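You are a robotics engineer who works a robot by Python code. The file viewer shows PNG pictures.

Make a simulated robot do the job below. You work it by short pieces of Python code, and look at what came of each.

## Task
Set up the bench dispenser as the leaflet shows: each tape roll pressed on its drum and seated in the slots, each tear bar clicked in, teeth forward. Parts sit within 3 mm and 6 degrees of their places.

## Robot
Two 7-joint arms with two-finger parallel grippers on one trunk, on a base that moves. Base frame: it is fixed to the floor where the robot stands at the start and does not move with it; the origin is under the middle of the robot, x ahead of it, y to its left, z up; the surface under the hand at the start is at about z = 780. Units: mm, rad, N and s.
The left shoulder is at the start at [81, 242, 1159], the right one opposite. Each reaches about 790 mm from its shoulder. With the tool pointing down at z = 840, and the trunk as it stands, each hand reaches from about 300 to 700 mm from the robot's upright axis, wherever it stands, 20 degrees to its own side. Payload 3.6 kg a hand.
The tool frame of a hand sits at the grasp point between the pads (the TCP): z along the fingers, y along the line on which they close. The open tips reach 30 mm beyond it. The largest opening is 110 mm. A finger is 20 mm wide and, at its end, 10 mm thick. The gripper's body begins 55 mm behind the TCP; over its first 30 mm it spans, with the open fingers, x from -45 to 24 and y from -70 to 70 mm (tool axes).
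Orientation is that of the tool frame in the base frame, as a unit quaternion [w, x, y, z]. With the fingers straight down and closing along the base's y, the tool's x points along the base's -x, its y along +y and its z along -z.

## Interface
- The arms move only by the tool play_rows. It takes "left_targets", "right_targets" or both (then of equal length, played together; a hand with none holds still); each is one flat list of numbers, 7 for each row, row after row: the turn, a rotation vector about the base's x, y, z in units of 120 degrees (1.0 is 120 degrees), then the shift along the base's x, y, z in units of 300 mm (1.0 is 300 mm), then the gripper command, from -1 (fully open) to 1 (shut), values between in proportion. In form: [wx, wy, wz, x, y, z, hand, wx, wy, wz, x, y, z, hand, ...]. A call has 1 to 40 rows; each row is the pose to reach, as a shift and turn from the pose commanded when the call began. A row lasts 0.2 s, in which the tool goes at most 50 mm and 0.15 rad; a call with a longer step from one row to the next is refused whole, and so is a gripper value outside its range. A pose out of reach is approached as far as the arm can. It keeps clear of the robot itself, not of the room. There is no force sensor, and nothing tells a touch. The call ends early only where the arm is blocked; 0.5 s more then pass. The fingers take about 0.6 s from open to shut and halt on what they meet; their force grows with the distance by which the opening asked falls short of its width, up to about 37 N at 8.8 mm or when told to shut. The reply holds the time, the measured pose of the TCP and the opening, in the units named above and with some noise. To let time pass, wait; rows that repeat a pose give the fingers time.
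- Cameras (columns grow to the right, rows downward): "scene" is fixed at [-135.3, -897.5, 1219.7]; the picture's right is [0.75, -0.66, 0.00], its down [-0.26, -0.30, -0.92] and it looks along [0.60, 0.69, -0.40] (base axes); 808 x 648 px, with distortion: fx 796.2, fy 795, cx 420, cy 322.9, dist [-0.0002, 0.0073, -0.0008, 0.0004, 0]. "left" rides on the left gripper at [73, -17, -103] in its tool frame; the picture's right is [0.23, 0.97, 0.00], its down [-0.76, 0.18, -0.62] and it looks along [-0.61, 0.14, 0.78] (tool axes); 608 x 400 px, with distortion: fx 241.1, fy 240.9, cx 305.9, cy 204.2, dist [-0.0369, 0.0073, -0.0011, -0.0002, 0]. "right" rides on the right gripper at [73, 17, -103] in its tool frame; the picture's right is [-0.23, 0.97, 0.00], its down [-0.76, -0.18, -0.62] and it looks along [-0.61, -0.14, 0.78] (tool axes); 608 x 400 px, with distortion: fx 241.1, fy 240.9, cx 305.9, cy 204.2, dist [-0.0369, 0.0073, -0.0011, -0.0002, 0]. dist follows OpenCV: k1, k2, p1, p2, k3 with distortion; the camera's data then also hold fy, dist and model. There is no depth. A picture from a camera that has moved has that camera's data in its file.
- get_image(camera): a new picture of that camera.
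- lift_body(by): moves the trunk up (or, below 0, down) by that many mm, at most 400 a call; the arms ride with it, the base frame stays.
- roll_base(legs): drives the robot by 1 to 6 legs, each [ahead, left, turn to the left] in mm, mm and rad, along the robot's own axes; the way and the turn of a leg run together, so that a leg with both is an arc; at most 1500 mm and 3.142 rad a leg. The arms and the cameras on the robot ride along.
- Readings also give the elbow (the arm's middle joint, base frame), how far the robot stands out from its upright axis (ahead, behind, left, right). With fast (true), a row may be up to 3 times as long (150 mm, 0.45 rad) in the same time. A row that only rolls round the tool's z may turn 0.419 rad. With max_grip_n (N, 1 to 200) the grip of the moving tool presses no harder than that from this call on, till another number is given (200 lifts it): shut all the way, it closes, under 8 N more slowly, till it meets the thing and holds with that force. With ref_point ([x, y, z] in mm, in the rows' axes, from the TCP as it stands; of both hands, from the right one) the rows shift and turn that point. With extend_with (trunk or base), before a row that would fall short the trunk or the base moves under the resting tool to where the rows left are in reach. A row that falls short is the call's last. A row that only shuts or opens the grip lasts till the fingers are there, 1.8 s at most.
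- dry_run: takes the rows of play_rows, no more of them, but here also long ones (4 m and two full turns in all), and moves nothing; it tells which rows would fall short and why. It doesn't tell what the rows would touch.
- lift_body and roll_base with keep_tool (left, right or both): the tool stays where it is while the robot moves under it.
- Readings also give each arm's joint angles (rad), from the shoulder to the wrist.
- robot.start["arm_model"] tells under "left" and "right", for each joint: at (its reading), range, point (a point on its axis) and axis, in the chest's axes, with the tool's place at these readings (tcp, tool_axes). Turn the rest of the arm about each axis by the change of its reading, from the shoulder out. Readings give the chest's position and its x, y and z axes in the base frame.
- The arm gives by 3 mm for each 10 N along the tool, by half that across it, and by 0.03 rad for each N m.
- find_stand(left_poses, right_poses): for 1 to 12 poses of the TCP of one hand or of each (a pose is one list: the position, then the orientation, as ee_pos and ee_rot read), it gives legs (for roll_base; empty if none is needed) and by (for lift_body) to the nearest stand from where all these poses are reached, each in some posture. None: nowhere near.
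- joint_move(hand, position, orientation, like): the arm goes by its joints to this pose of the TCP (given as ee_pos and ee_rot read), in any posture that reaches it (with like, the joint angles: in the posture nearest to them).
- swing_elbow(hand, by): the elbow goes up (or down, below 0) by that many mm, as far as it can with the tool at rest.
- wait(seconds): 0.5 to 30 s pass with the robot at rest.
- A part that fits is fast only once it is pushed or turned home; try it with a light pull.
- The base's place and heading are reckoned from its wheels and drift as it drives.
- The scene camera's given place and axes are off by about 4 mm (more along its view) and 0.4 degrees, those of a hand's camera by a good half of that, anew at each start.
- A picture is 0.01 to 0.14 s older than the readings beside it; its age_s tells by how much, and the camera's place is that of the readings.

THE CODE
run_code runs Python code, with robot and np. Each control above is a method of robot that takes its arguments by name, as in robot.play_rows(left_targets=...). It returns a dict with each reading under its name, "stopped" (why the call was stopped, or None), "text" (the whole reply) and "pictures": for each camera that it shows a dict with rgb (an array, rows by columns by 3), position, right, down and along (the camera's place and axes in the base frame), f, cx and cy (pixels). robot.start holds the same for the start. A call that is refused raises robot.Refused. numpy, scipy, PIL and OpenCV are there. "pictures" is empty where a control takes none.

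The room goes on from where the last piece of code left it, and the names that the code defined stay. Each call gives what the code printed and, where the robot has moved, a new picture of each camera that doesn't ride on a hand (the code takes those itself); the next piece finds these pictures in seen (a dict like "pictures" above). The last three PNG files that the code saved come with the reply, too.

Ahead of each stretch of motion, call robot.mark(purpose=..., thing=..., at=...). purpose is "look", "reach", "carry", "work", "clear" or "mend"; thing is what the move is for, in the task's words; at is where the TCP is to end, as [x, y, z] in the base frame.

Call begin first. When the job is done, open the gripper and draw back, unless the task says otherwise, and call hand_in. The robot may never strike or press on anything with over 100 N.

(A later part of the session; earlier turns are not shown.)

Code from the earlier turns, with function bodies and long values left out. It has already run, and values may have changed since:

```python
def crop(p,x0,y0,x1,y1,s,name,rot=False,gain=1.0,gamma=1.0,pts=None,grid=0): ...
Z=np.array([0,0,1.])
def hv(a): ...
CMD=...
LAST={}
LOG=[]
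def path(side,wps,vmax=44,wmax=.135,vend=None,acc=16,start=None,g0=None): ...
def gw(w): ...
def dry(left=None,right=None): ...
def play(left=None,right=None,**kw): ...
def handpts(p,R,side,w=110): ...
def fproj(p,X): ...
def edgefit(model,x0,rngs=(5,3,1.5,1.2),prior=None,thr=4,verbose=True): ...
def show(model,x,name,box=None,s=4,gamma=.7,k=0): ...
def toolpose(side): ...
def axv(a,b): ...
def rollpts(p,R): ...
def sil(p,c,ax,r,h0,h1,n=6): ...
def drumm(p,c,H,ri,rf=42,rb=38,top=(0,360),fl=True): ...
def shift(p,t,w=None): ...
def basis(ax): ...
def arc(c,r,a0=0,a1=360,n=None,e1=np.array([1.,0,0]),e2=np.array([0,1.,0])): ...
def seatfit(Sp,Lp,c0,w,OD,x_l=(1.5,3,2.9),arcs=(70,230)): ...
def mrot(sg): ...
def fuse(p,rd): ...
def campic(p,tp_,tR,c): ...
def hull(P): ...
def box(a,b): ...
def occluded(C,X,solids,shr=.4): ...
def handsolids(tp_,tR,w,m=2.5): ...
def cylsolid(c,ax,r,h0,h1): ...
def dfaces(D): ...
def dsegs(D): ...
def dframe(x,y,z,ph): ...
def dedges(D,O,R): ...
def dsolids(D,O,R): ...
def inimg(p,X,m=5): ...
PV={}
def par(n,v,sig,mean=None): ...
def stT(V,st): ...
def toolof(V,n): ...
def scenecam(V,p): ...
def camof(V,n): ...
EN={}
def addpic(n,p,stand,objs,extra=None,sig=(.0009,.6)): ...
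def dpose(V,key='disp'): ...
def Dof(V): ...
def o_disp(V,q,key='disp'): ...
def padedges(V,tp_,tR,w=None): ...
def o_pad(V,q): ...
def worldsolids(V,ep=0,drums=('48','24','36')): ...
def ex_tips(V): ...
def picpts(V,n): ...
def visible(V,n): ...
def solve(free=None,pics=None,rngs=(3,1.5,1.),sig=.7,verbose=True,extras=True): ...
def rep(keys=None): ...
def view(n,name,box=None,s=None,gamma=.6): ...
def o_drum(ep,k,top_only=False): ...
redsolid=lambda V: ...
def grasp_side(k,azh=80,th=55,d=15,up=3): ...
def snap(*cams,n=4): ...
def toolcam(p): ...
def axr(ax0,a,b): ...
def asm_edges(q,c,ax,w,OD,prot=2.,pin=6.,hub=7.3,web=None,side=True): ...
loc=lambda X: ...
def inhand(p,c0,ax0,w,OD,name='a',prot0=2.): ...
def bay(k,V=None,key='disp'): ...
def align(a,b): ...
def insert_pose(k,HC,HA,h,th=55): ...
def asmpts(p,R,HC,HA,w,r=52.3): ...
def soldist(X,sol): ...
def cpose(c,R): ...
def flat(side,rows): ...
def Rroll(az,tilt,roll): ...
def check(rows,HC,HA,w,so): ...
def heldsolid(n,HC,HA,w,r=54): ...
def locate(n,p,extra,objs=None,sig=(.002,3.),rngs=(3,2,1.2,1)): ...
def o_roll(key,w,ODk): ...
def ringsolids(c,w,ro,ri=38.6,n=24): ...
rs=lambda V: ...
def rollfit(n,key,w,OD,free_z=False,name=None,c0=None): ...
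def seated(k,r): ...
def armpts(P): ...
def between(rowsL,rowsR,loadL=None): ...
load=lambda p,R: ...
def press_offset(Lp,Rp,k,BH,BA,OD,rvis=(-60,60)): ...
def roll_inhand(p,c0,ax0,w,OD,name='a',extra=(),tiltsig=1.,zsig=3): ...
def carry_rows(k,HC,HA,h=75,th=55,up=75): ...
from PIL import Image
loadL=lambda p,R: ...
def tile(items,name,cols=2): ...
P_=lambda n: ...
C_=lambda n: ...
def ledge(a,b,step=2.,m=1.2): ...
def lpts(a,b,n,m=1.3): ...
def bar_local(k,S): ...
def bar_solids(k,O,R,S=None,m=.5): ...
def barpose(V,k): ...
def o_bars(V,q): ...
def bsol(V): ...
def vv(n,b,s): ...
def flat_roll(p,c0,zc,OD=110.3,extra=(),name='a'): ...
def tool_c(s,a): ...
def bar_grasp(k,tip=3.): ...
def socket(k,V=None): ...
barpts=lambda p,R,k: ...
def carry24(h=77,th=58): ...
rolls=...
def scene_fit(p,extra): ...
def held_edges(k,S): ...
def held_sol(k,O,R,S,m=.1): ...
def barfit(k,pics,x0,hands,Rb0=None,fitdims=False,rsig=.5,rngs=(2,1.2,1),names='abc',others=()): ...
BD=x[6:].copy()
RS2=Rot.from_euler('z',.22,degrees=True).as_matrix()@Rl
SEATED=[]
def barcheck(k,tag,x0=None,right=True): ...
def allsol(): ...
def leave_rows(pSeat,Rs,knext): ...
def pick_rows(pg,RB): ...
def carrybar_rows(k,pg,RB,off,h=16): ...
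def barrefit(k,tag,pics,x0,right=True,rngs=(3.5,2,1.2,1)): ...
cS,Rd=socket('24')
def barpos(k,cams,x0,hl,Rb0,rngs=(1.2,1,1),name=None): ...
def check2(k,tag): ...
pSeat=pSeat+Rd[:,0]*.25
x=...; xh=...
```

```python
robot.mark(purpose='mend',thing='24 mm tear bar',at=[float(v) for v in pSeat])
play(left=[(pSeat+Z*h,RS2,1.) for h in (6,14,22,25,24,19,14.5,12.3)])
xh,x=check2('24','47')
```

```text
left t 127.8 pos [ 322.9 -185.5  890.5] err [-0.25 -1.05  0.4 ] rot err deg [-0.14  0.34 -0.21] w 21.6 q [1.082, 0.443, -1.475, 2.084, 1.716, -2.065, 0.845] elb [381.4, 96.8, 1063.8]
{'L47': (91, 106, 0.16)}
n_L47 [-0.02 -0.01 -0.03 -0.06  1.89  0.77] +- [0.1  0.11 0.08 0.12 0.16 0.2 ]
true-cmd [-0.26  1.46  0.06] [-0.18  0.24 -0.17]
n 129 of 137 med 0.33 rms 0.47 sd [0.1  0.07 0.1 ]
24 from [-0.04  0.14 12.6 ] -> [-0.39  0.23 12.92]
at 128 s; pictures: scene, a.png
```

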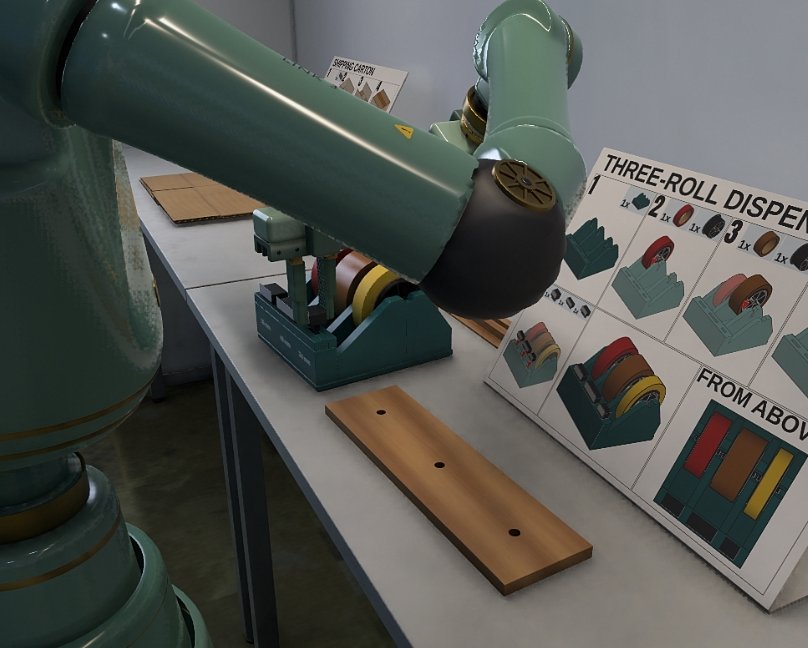

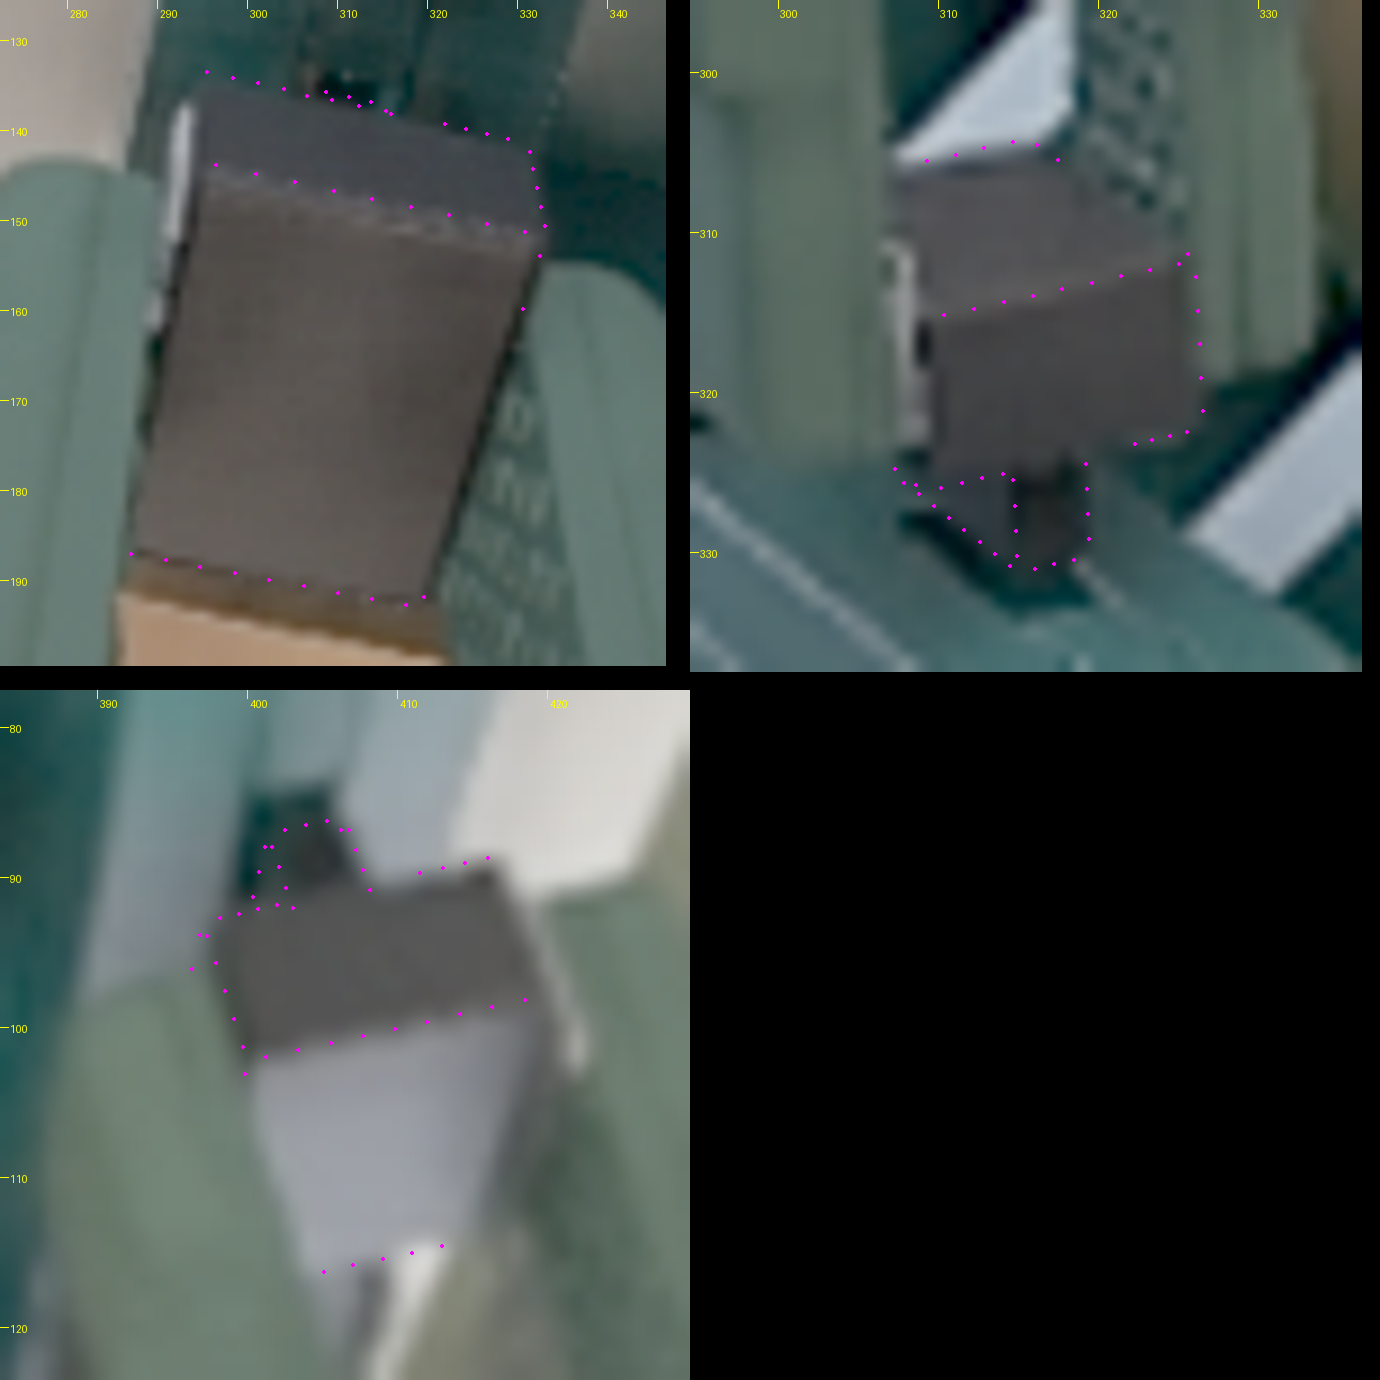

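```python
robot.mark(purpose='mend',thing='24 mm tear bar',at=[float(v) for v in pSeat])
play(left=[(pSeat+Z*h,RS2,1.) for h in (10.3,7.5,4,.5,-2.8,-5.5,-7.5)])
xh,x=check2('24','48')
if x[2]<1.8:
    robot.mark(purpose='work',thing='24 mm tear bar',at=[float(v) for v in pSeat+Z*1.6])
    play(left=[(pSeat+Z*h,RS2,1.) for h in (-4,-1,.8,1.6)])
    xh,x=check2('24','49')
tile([(EN[n]['p'],(270,120,350,210),8) for n in('L43','L46','L48','L49') if n in EN],'b')
```

```text
left t 129.3 pos [ 323.5 -185.3  878.1] err [ 0.35 -0.85  7.8 ] rot err deg [-0.1  -0.24 -0.21] w 21.6 q [1.035, 0.44, -1.464, 2.059, 1.662, -2.061, 0.813] elb [376.0, 99.5, 1053.7]
{'L48': (87, 91, 0.18)}
n_L48 [ 0.02  0.03 -0.   -0.86  1.02  0.34] +- [0.1  0.1  0.08 0.12 0.14 0.2 ]
true-cmd [-0.46  1.38  7.71] [-0.15 -0.22 -0.14]
n 91 of 99 med 0.18 rms 0.32 sd [0.1  0.07 0.09]
24 from [0.03 0.08 0.46] -> [ 0.22 -0.08  0.75]
left t 130.3 pos [ 323.6 -185.3  878.1] err [ 0.45 -0.85 -1.3 ] rot err deg [-0.17 -0.15 -0.21] w 21.6 q [1.038, 0.442, -1.466, 2.065, 1.665, -2.059, 0.817] elb [376.1, 98.5, 1054.9]
{'L49': (85, 90, 0.15)}
n_L49 [ 0.02 -0.01 -0.03 -0.73  1.96 -0.07] +- [0.1  0.09 0.08 0.12 0.14 0.2 ]
true-cmd [-0.4   1.42 -1.41] [-0.21 -0.06 -0.17]
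n 89 of 99 med 0.26 rms 0.36 sd [0.11 0.07 0.1 ]
24 from [0.   0.08 0.43] -> [ 0.17 -0.06  0.78]
at 130 s; pictures: scene, a.png, b.png
```

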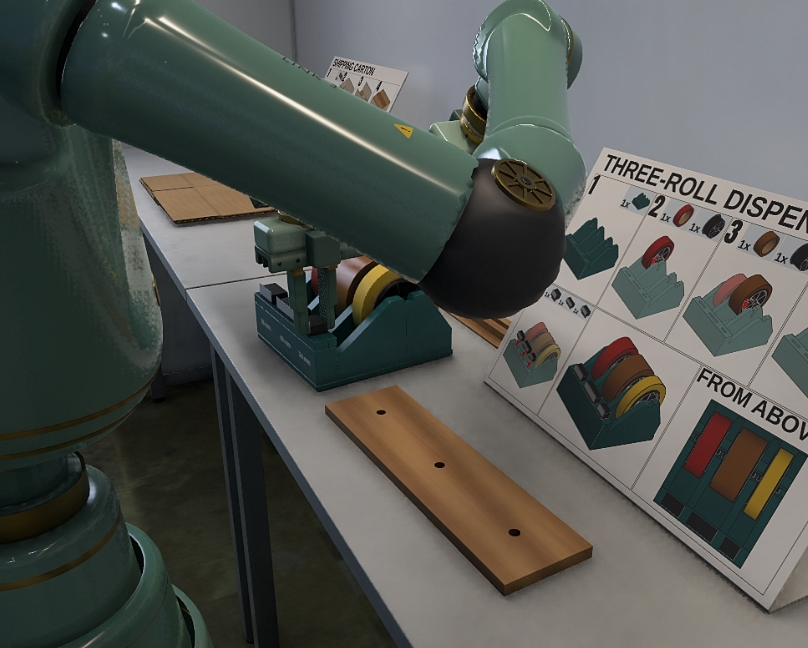

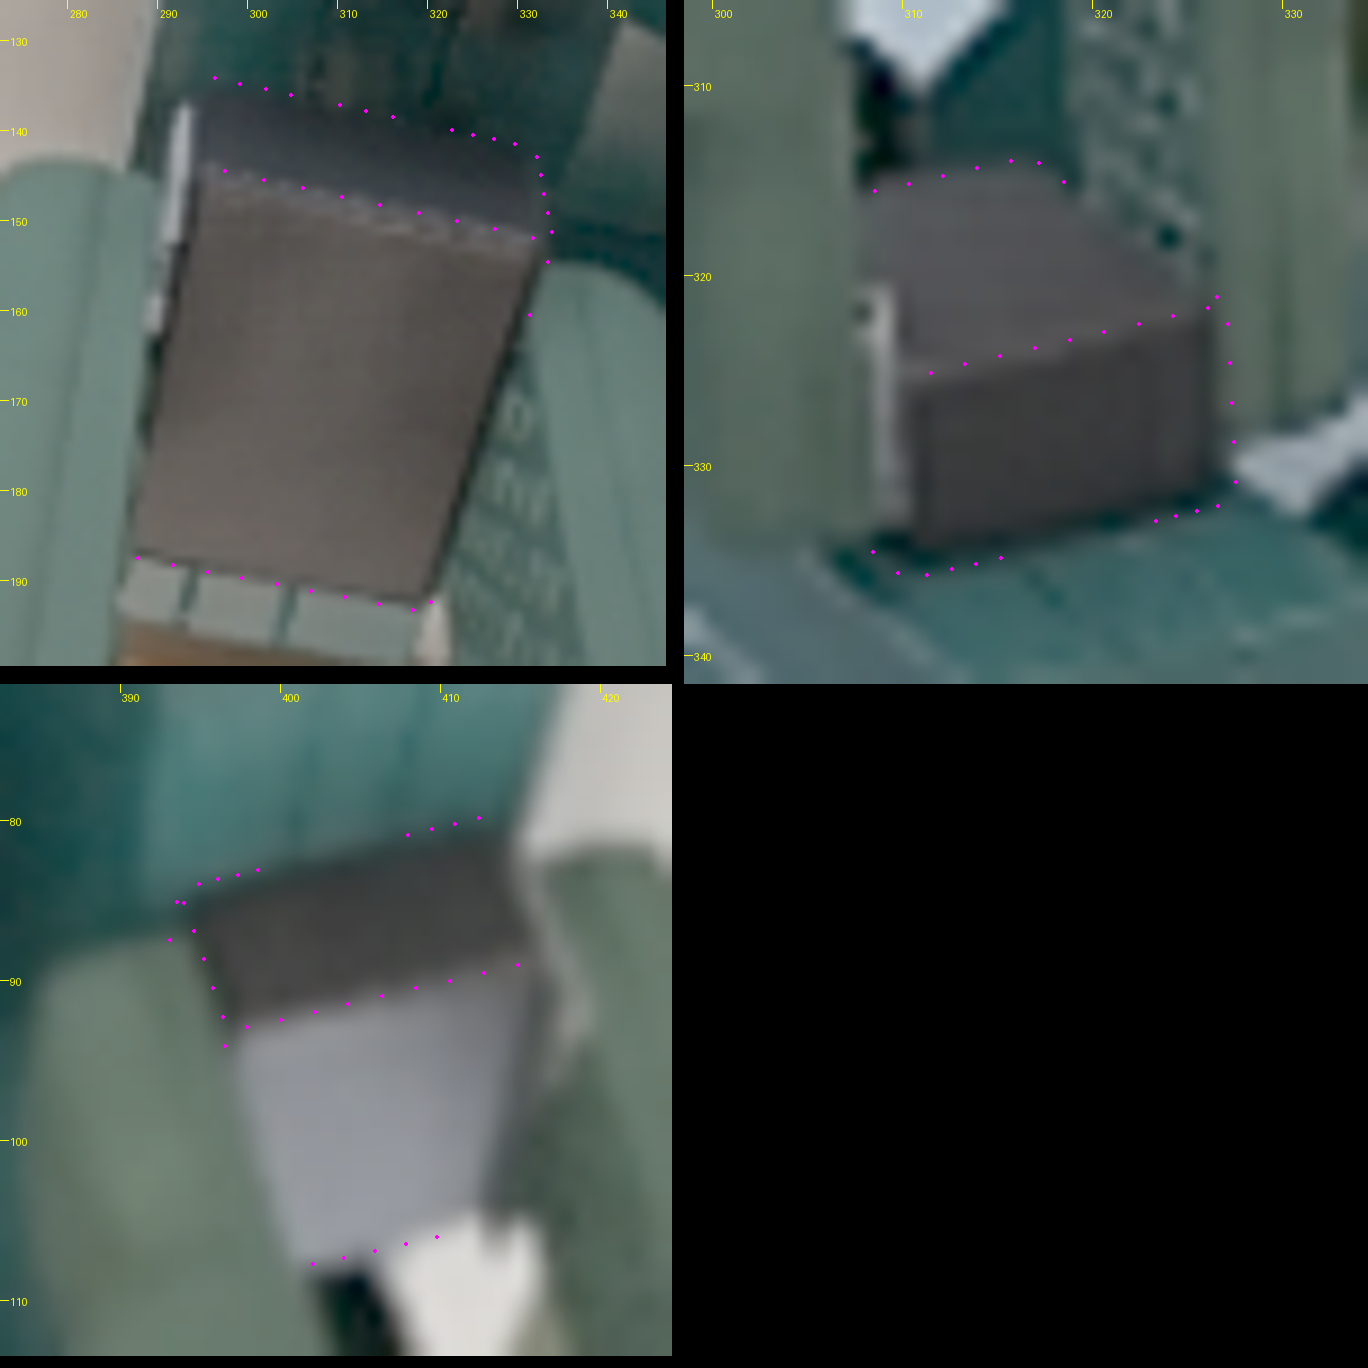

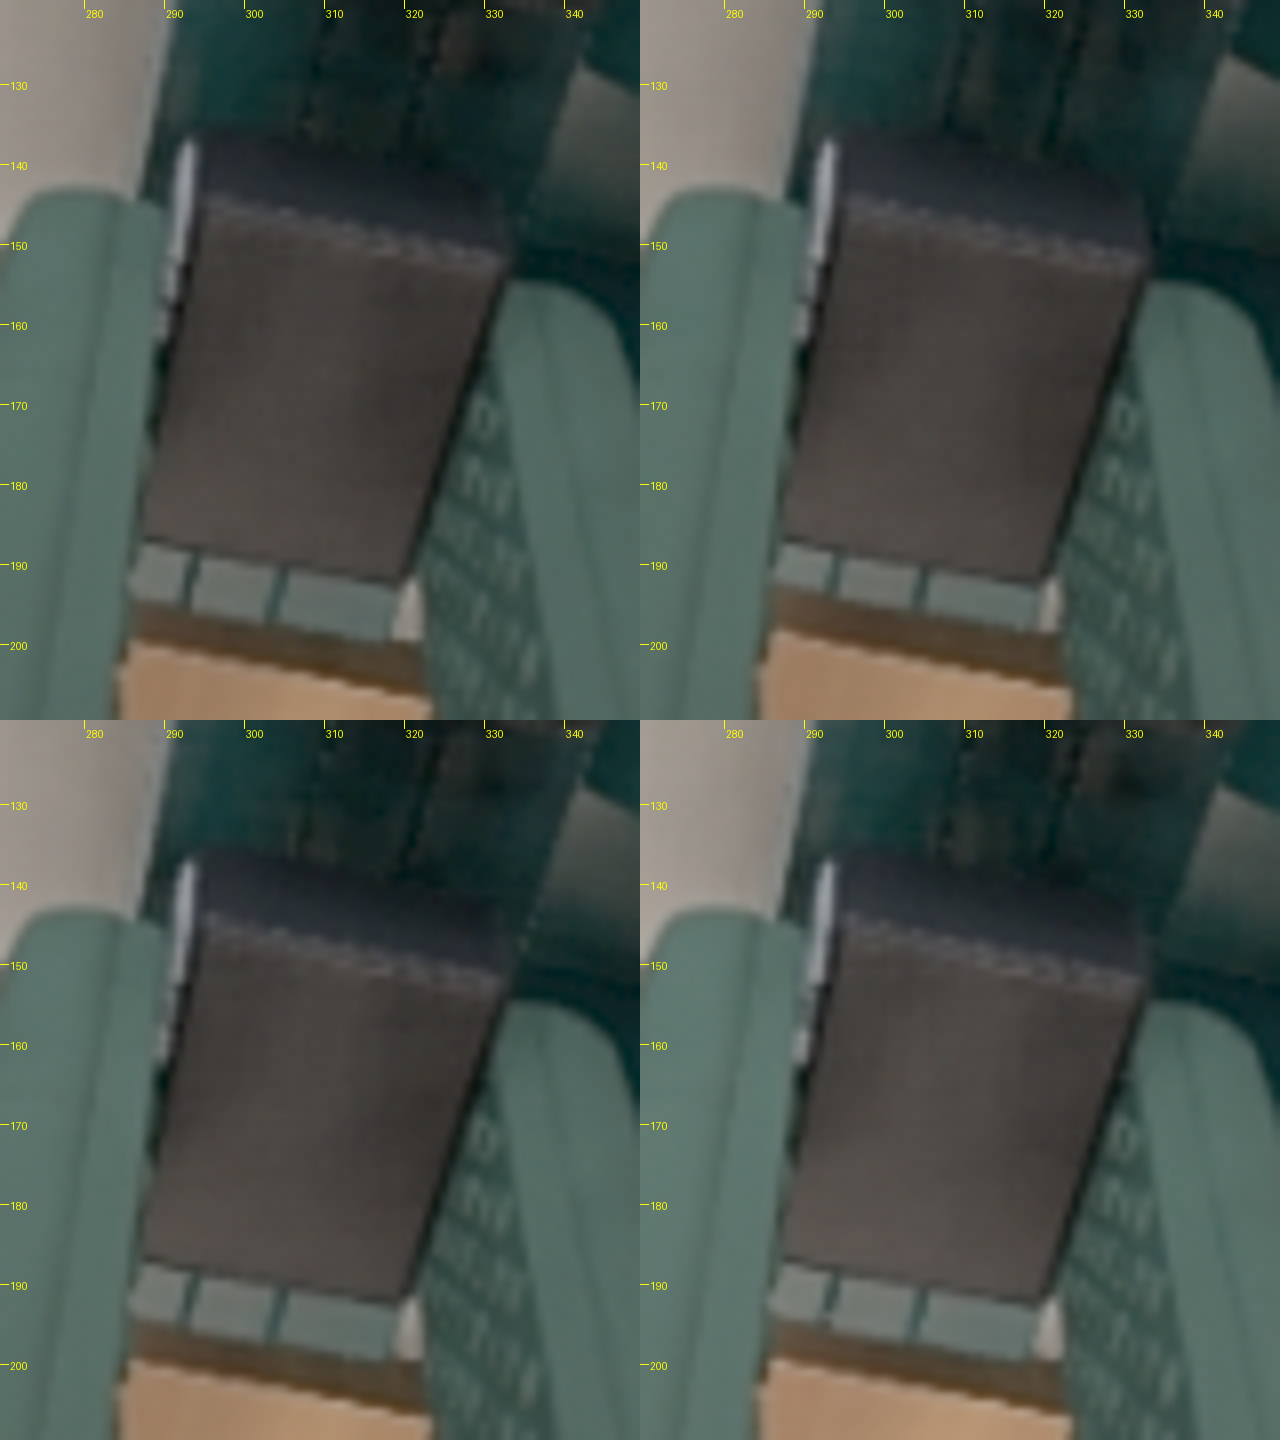

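```python
SEATED.append('24')
p1=pSeat+Z*.4;pE=np.array([385.,-55,1010.])
rows=path('left',[(pSeat+Z*52,RS2,gw(44)),(np.array([345,-140,980.]),RS2,gw(80)),(pE,RS2,-1.)],start=(p1,RS2),g0=gw(35),acc=10,vend=14)
so=allsol()
print(len(rows),[round(float(soldist(handpts(p,R,'left',55*(1-g)),so))) for p,R,g in rows],between(rows,[(*CMD['right'],-1.)]))
d=dry(left=rows);print(d)
if d.startswith('every'):
    robot.mark(purpose='clear',thing='24 mm tear bar',at=[float(v) for v in pE])
    play(left=[(p1,RS2,gw(35))]*2+rows)
    L50,R50,S50=snap('left','right','scene',n=6)
    crop(S50,235,215,475,400,6,'a',gamma=.6,grid=20)
    crop(L50,220,20,520,260,5,'b',gamma=.6,grid=20)
    crop(R50,230,10,450,190,7,'c',gamma=.6,grid=20)
```

```text
8 [5, 15, 36, 43, 54, 64, 70, 73] [39, 37, 46, 79, 120, 157, 182, 195]
every row is in reach
left t 132.8 pos [ 383.9  -54.9 1011.7] err [-1.1  0.1  1.7] rot err deg [ 0.    0.   -0.21] w 110.1 q [1.309, 0.929, -1.26, 2.323, 2.155, -2.138, 0.649] elb [372.6, 232.0, 1161.9]
at 133 s; pictures: scene, a.png, b.png, c.png
```

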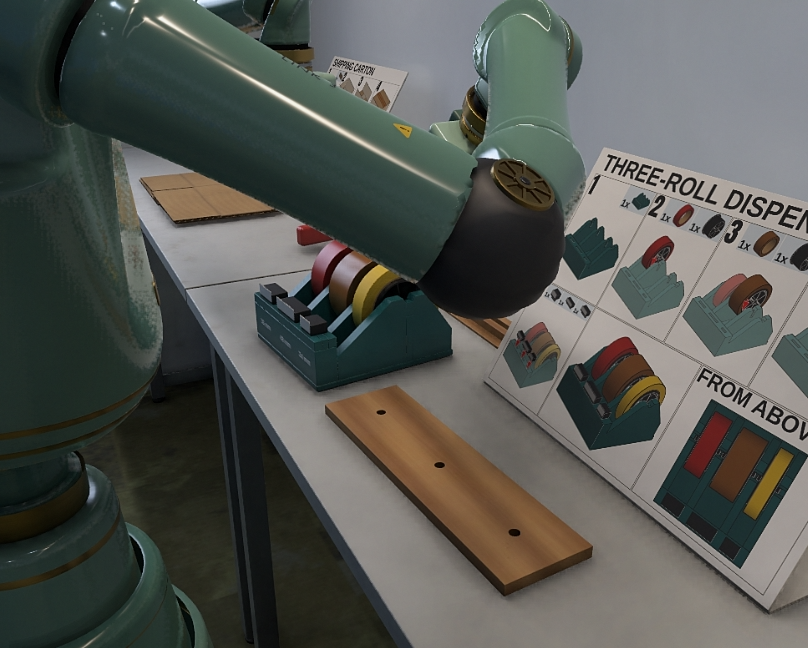

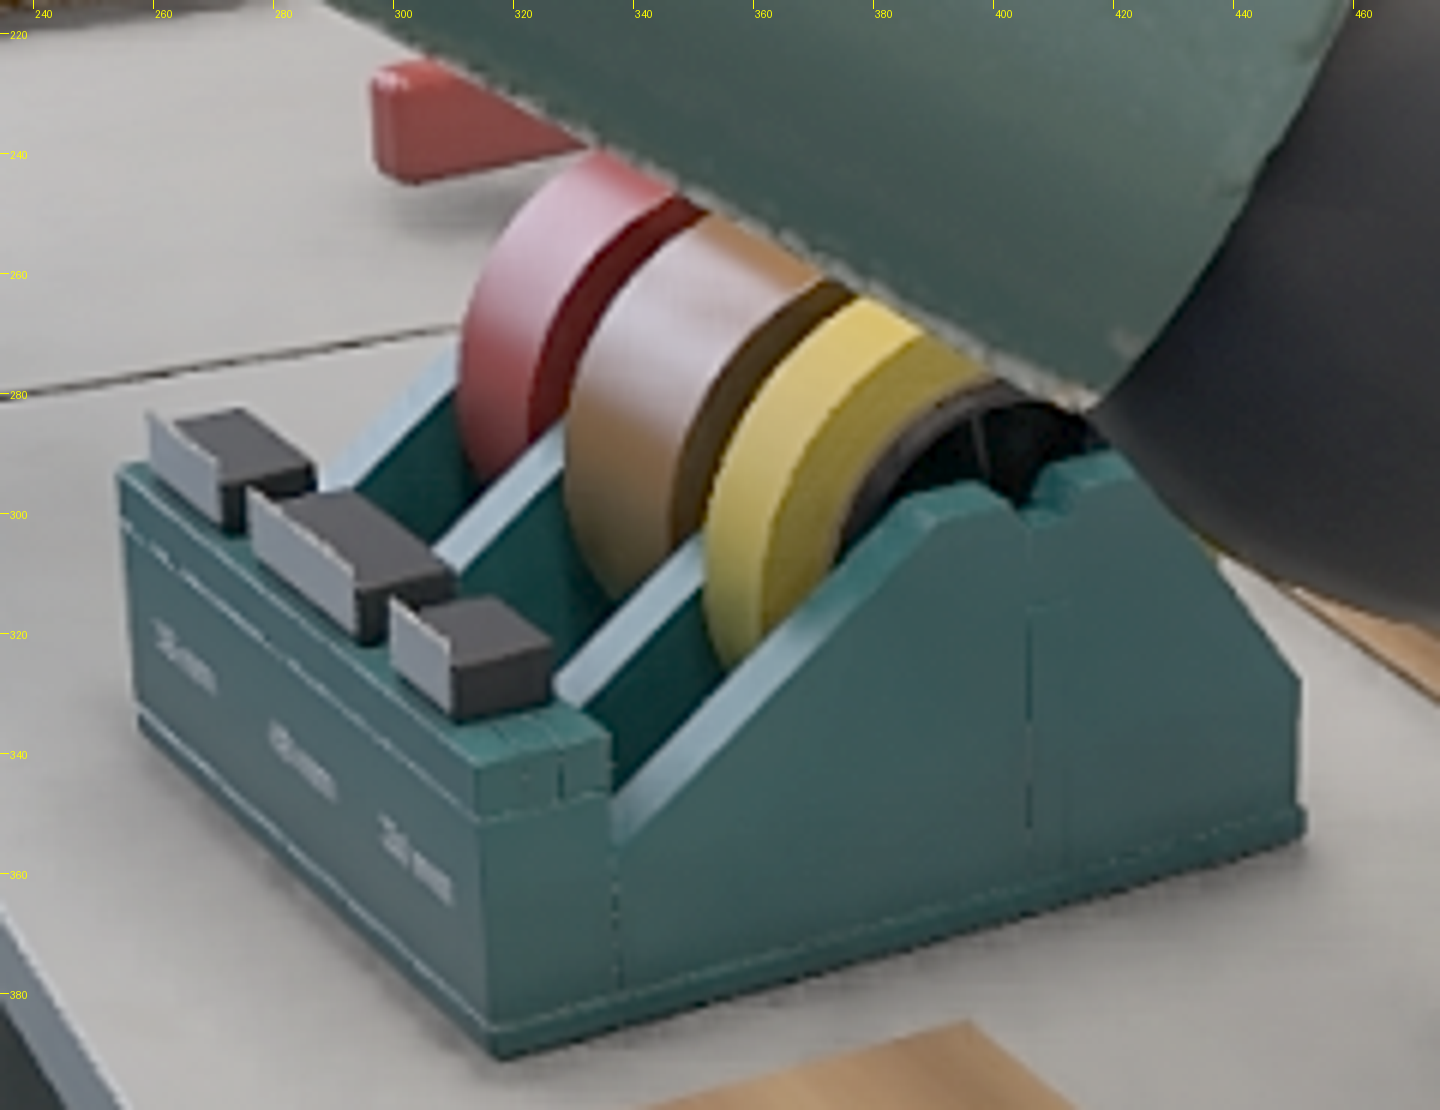

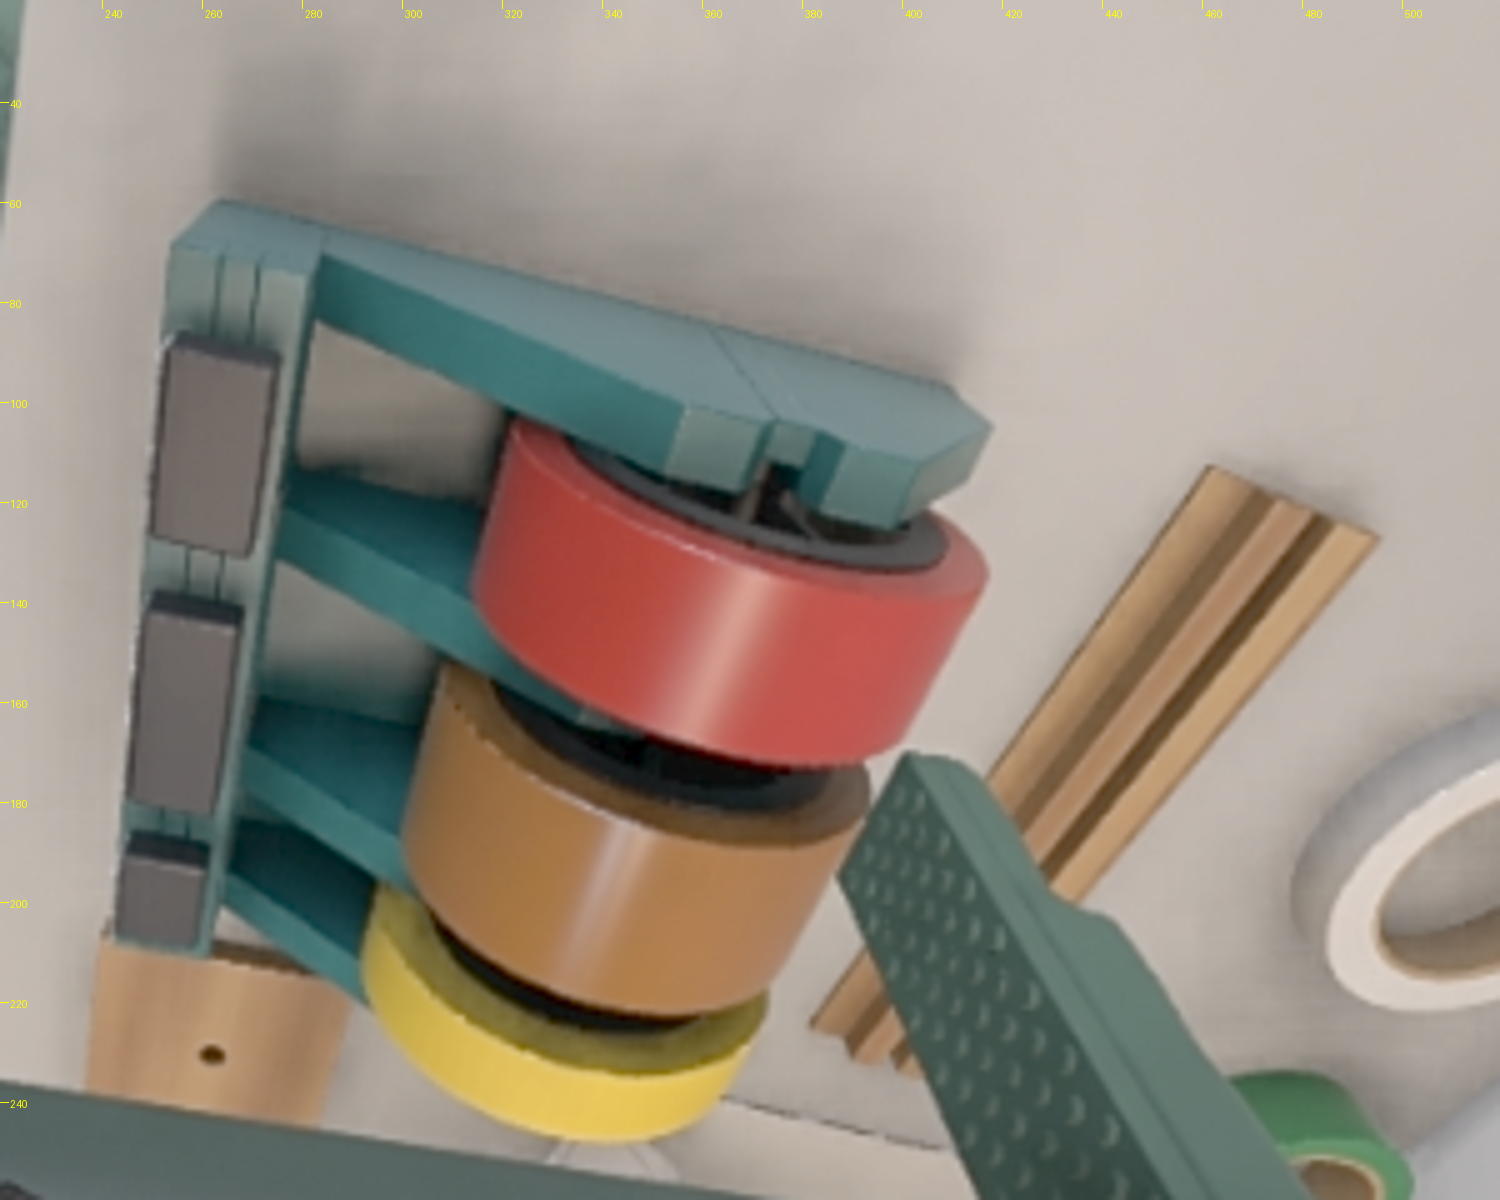

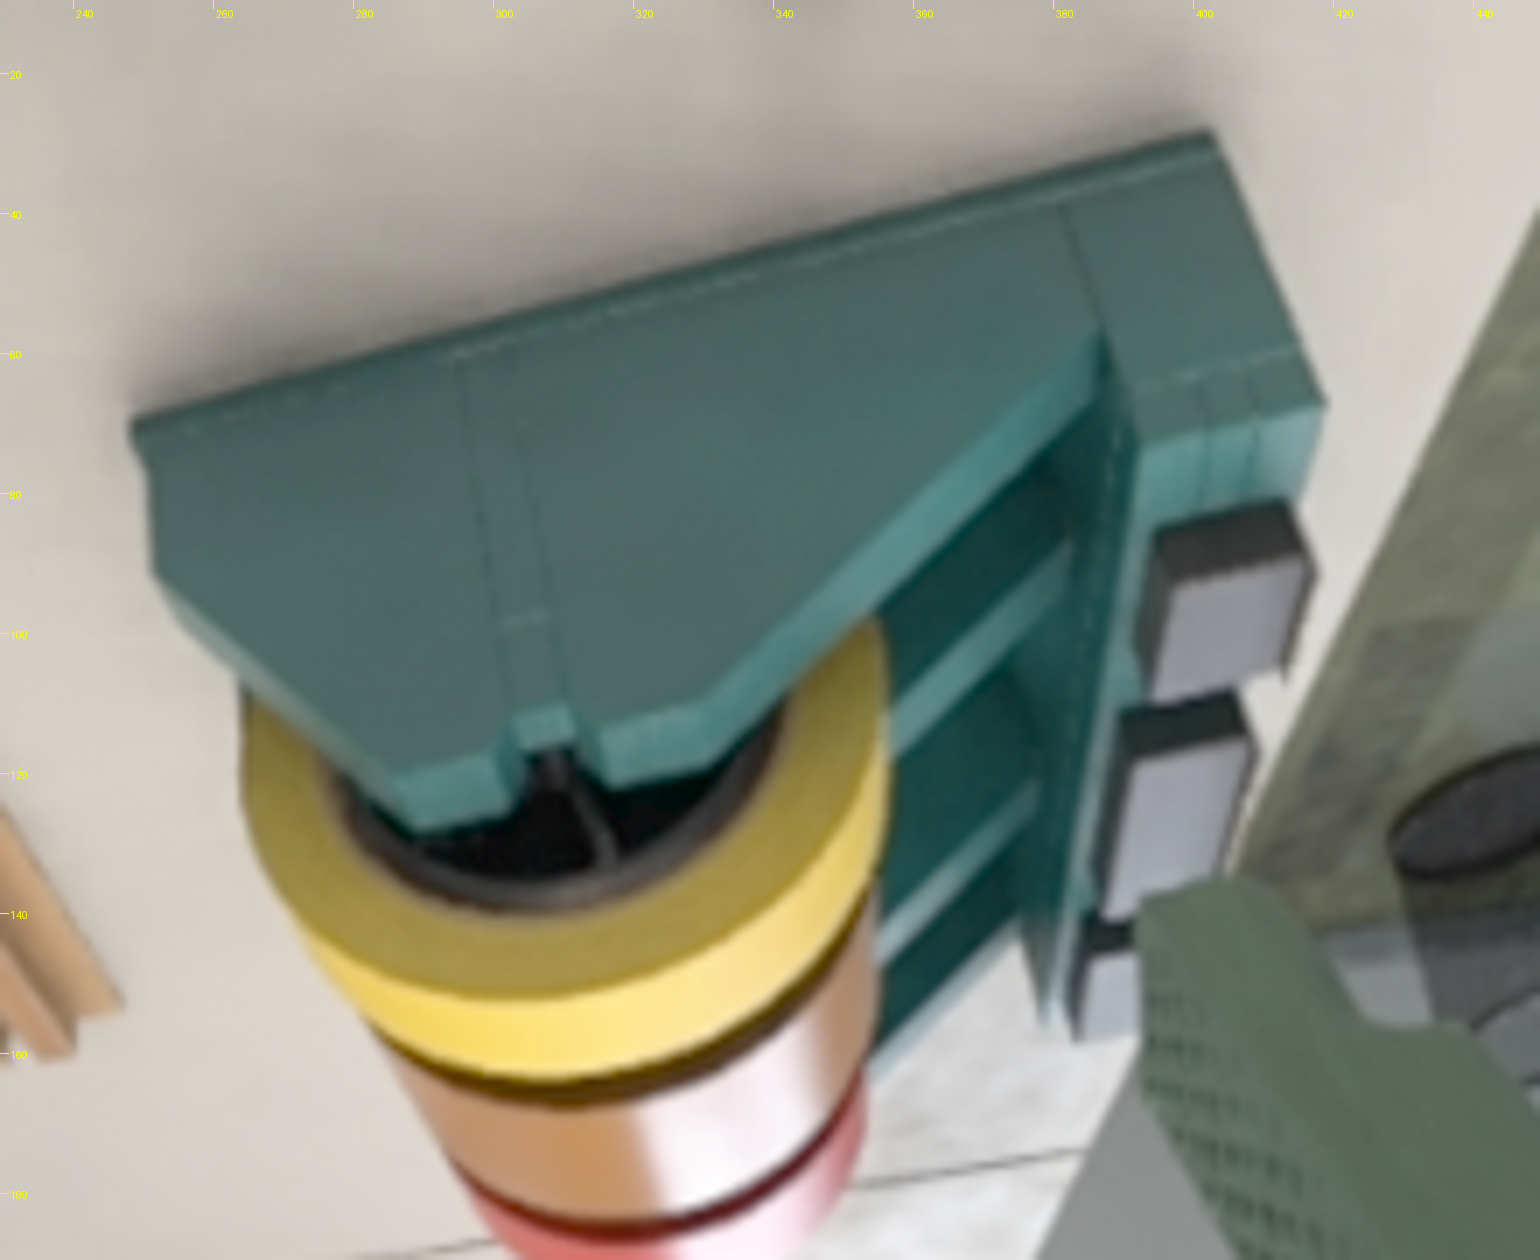

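```python
oth=[s for kk in SEATED for s in held_sol(kk,*socket(kk),BD)]
locate('L50',L50,lambda V:rolls()+oth,objs=[o_disp]);locate('R50',R50,lambda V:rolls()+oth,objs=[o_disp])
q0=scenecam(PV,S50);qS=shift(q0,q0['down']*-.07);qL=camof(PV,'L50');qR=camof(PV,'R50')
hl=handsolids(qL['tp'],qL['tR'],110,2)
for k in('36','48','24'): barpos(k,[qL,qS,qR],[0,0,.7],hl,socket(k)[1])
# rolls: both outer rims and the flange rim
for k,OD in(('36',106.),('48',107.6),('24',110.4)):
    c,Rb=bay(k);w=int(k);ax=Rb[:,1];B=basis(ax)
    so=worldsolids(PV,1,())+oth+hl+[seated(kk,r) for kk,r in(('36',53),('48',54),('24',55.5)) if kk!=k]+[cylsolid(c,ax,OD/2-1.5,-w/2+1.2,w/2-1.2)]
    def gen(x):
        cc=c+Rb@x[:3];a=axr(ax,x[4],x[5]);L=[arc(cc+a*s*(w/2-.6),x[3]/2,n=90,**basis(a)) for s in(-1,1)]
        return np.vstack([l[0] for l in L]),np.vstack([l[1] for l in L])
    x0=np.array([0,0,0,OD,0,0]);X,_=gen(x0)
    vis=[inimg(q,X)&~occluded(q['position'],X,so+(handsolids(q['tp'],q['tR'],110,2) if q is qR else []))&((fproj(q,X)[:,1]>(fproj(q,X)[:,0]-290)*.5+220) if q is qS else True) for q in(qL,qR,qS)]
    m=lambda x:[(q,gen(x)[0][v],gen(x)[1][v]) for q,v in zip((qL,qR,qS),vis) if v.any()]
    x=edgefit(m,x0,rngs=(2,1.2,1),prior=lambda x:[(x[3]-OD)/.5]);print('roll',k,'off (d,l,z)',x[:3],'OD',x[3],'tilt',np.degrees(x[4:]))
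crop(S50,490,140,808,600,3,'a',gamma=.9)
a=EN['S0']['p']['rgb'];Image.fromarray(np.hstack([a,S50['rgb']]).astype(np.uint8)).save('b.png')
crop(S50,545,330,680,460,10,'c',gamma=.7)
```

```text
{'L50': (227, 231, 0.13)}
n_L50 [ 0.04 -0.03 -0.11  1.01  0.26  1.27] +- [0.08 0.1  0.07 0.34 0.26 0.34]
true-cmd [0.81 1.11 2.17] [-0.03  0.02 -0.3 ]
{'R50': (198, 202, 0.18)}
n_R50 [ 0.03  0.03  0.03 -0.67  0.29  1.58] +- [0.09 0.09 0.09 0.39 0.51 0.41]
true-cmd [1.84 0.32 0.88] [ 0.05  0.18 -0.17]
n 148 of 152 med 0.26 rms 0.39 sd [0.1  0.1  0.11]
36 from [0, 0, 0.7] -> [ 0.2  -0.24  0.82]
n 178 of 185 med 0.26 rms 0.37 sd [0.11 0.11 0.1 ]
48 from [0, 0, 0.7] -> [-0.11  0.02  1.06]
n 144 of 153 med 0.22 rms 0.37 sd [0.11 0.13 0.1 ]
24 from [0, 0, 0.7] -> [ 0.02 -0.06  0.95]
n 212 of 225 med 0.25 rms 0.4 sd [0.11 0.14 0.22 0.27 0.   0.  ]
roll 36 off (d,l,z) [ 0.17 -0.24  0.02] OD 103.82527575538332 tilt [0.46 0.01]
n 200 of 215 med 0.13 rms 0.32 sd [0.1  0.15 0.16 0.26 0.   0.  ]
roll 48 off (d,l,z) [-0.32 -0.03  0.52] OD 105.88518361136332 tilt [0.2  1.26]
n 217 of 227 med 0.26 rms 0.38 sd [0.08 0.31 0.18 0.21 0.   0.01]
roll 24 off (d,l,z) [-0.23  1.32 -0.53] OD 110.38029310842676 tilt [0.44 0.52]
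at 133 s; pictures: a.png, b.png, c.png
```

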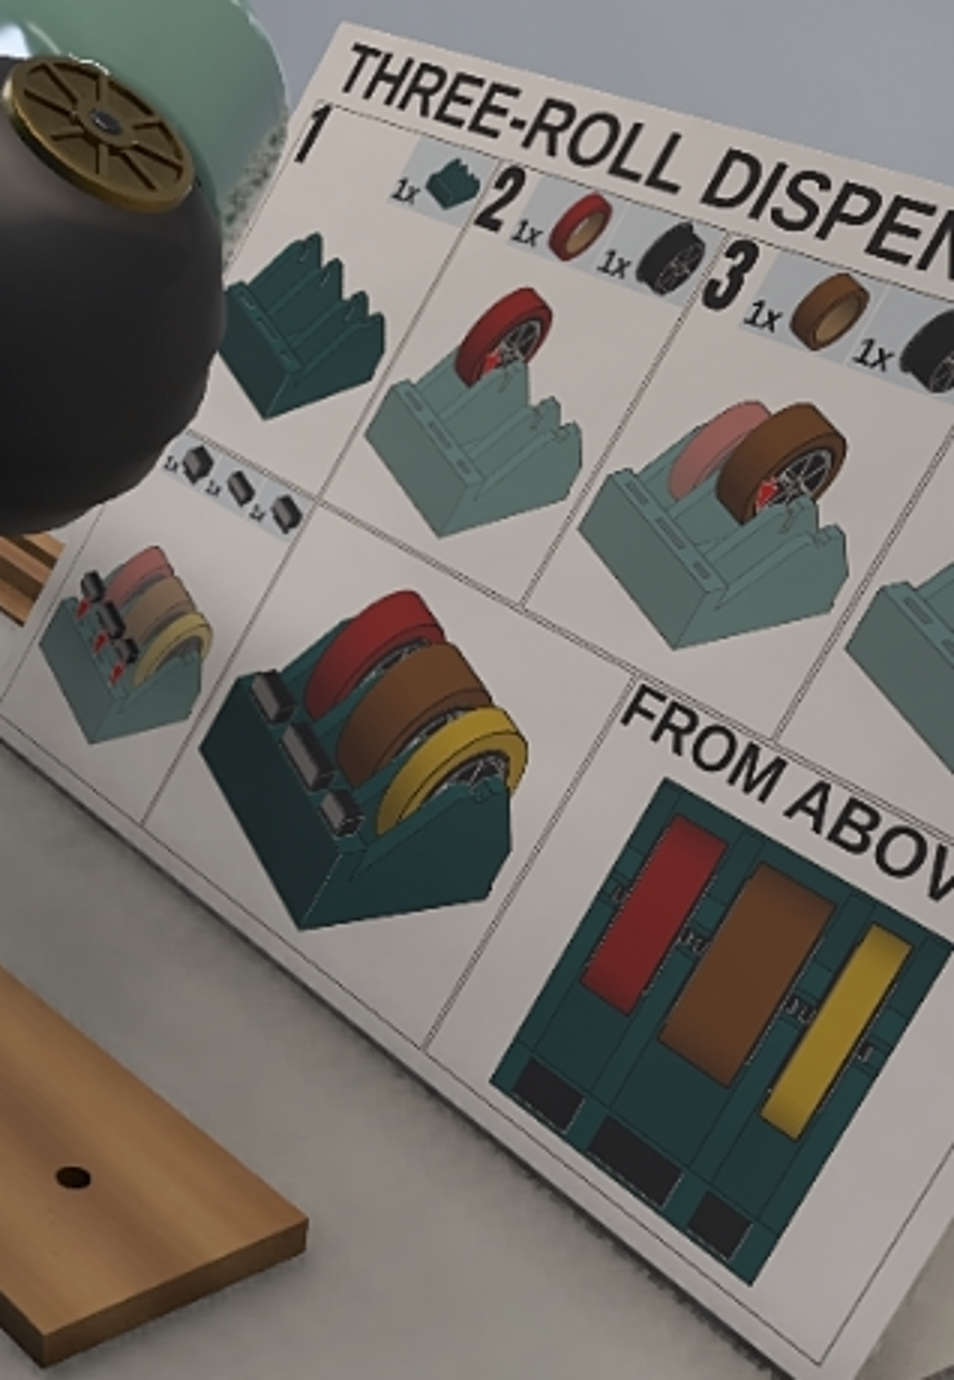

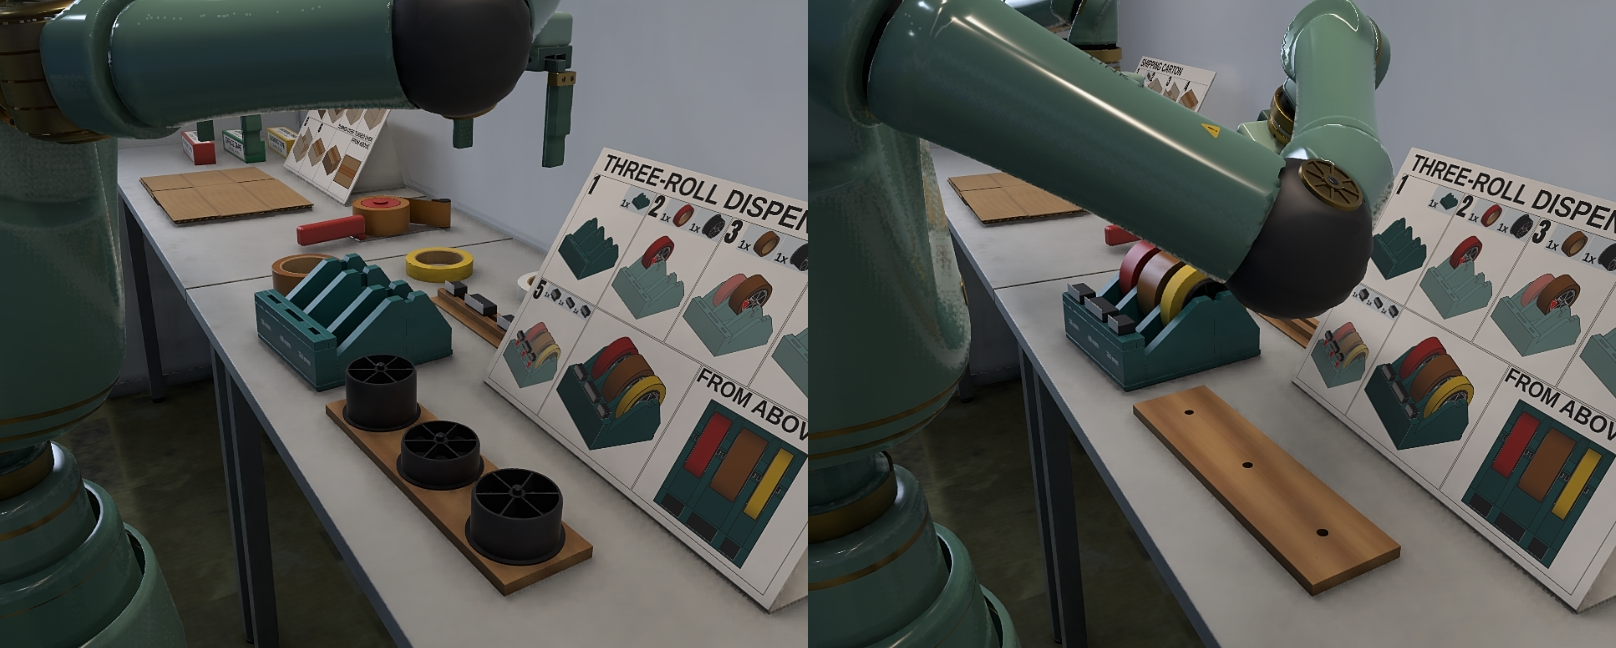

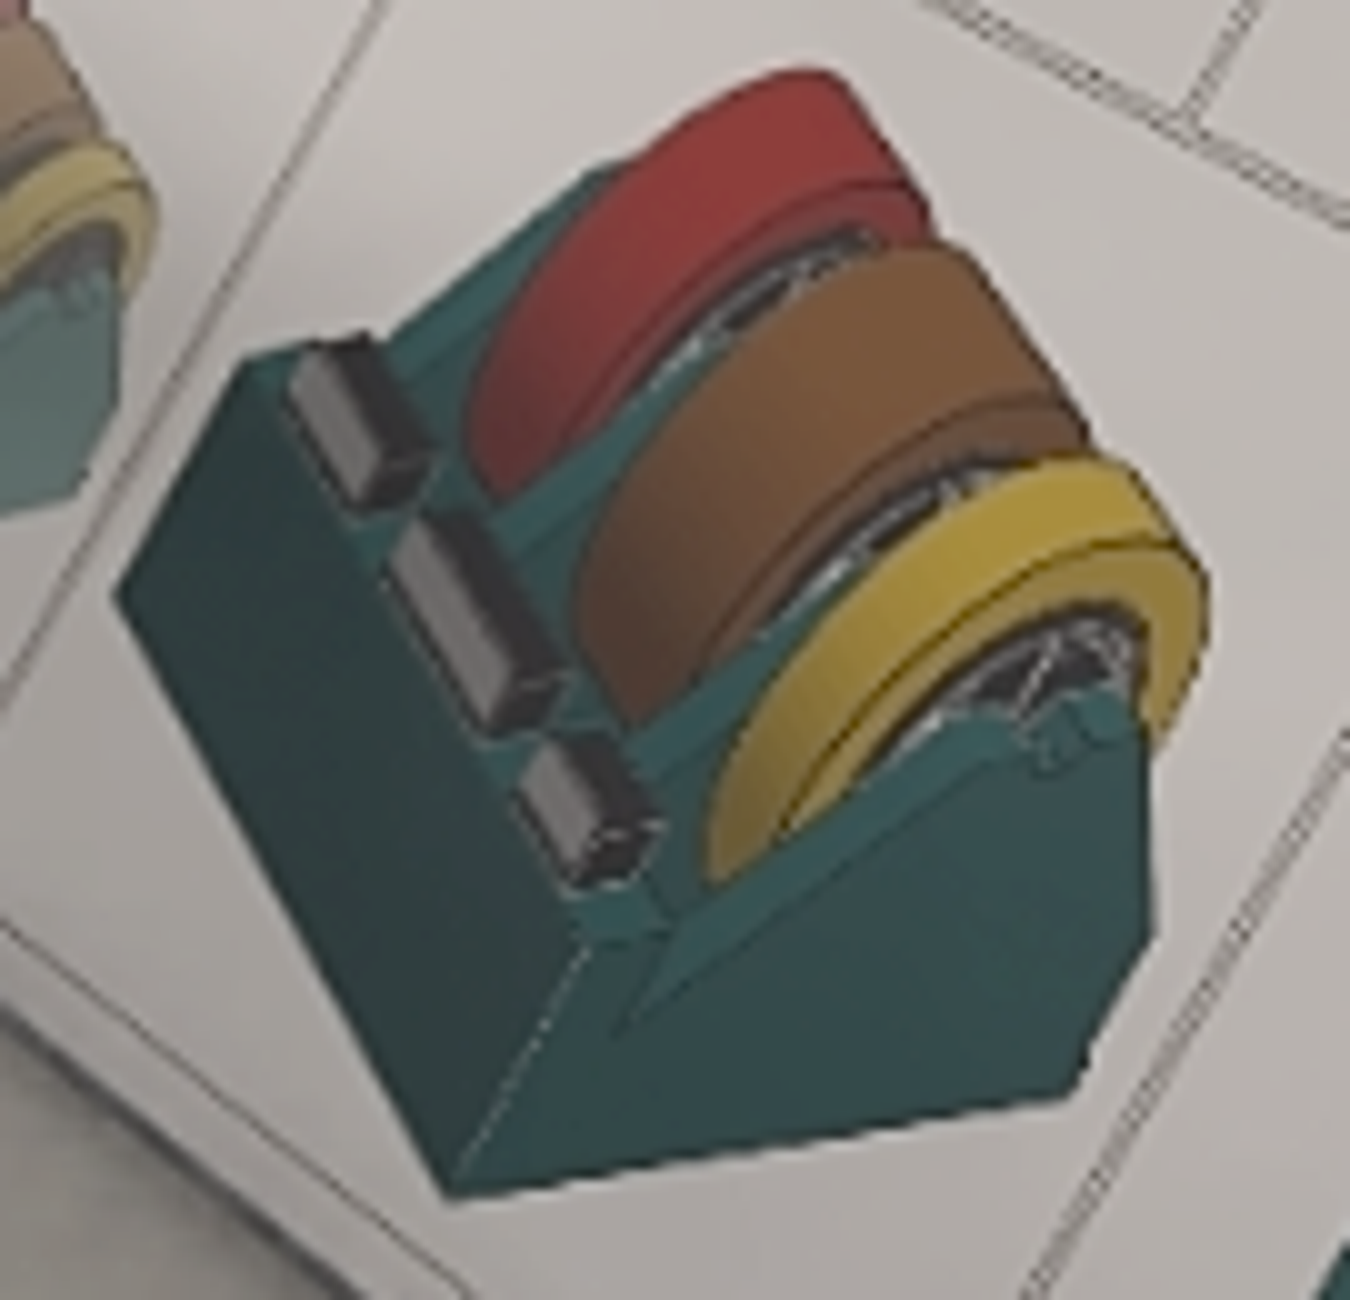

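```python
def concentric(n,k,OD,side,name):
    q=camof(PV,n);c,Rb=bay(k);w=int(k);ax=Rb[:,1];B=basis(ax)
    so=worldsolids(PV,1,())+handsolids(q['tp'],q['tR'],EN[n]['p']['w'],2)+[seated(kk,r) for kk,r in(('36',52),('48',53),('24',55.2)) if kk!=k]+[cylsolid(c,ax,OD/2-1.5,-w/2+1.2,w/2-1.2)]
    def gen(x):
        cc=c+Rb@x[:3];cd=cc+Z*x[4]
        L=[arc(cc+ax*s*(w/2-.7),x[3]/2,n=160,**B) for s in(-1,1)]
        L+=[arc(cd+ax*(w/2+2),42,n=140,**B),arc(cd+ax*(w/2+2),33.4,n=100,**B)] if side>0 else [arc(cd-ax*(w/2+2),33.4,n=140,**B)]
        return np.vstack([l[0] for l in L]),np.vstack([l[1] for l in L])
    x0=np.array([0,.8 if k=='24' else 0,0,OD,0]);X,_=gen(x0);v=inimg(q,X)&~occluded(q['position'],X,so)
    m=lambda x:[(q,gen(x)[0][v],gen(x)[1][v])]
    x=edgefit(m,x0,rngs=(2,1.2,1),prior=lambda x:[(x[3]-OD)/.3,x[2]/.5],verbose=False);print(n,k,'roll',x[:4],'drum above roll',round(x[4],2))
    if name:show(m,x,name)
concentric('L33','36',104.6,1,None);concentric('L38','48',106.5,1,'a');concentric('L49','24',110.4,1,'b')
concentric('R16','48',106.5,-1,None);concentric('R26','24',110.5,-1,'c');concentric('R50','24',110.5,-1,None)
```

```text
L33 36 roll [ -0.03  -0.22   0.16 103.89] drum above roll 0.29
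L38 48 roll [ -0.27  -0.49  -0.34 106.45] drum above roll 0.82
L49 24 roll [ -0.78   0.8    0.46 109.75] drum above roll 0.17
R16 48 roll [ -0.49  -7.16   5.24 102.41] drum above roll 0.0
R26 24 roll [  0.1   -0.24   0.11 109.79] drum above roll 0.84
R50 24 roll [ -1.83 -19.34  16.1  101.2 ] drum above roll -1.75
at 133 s; pictures: a.png, b.png, c.png
```

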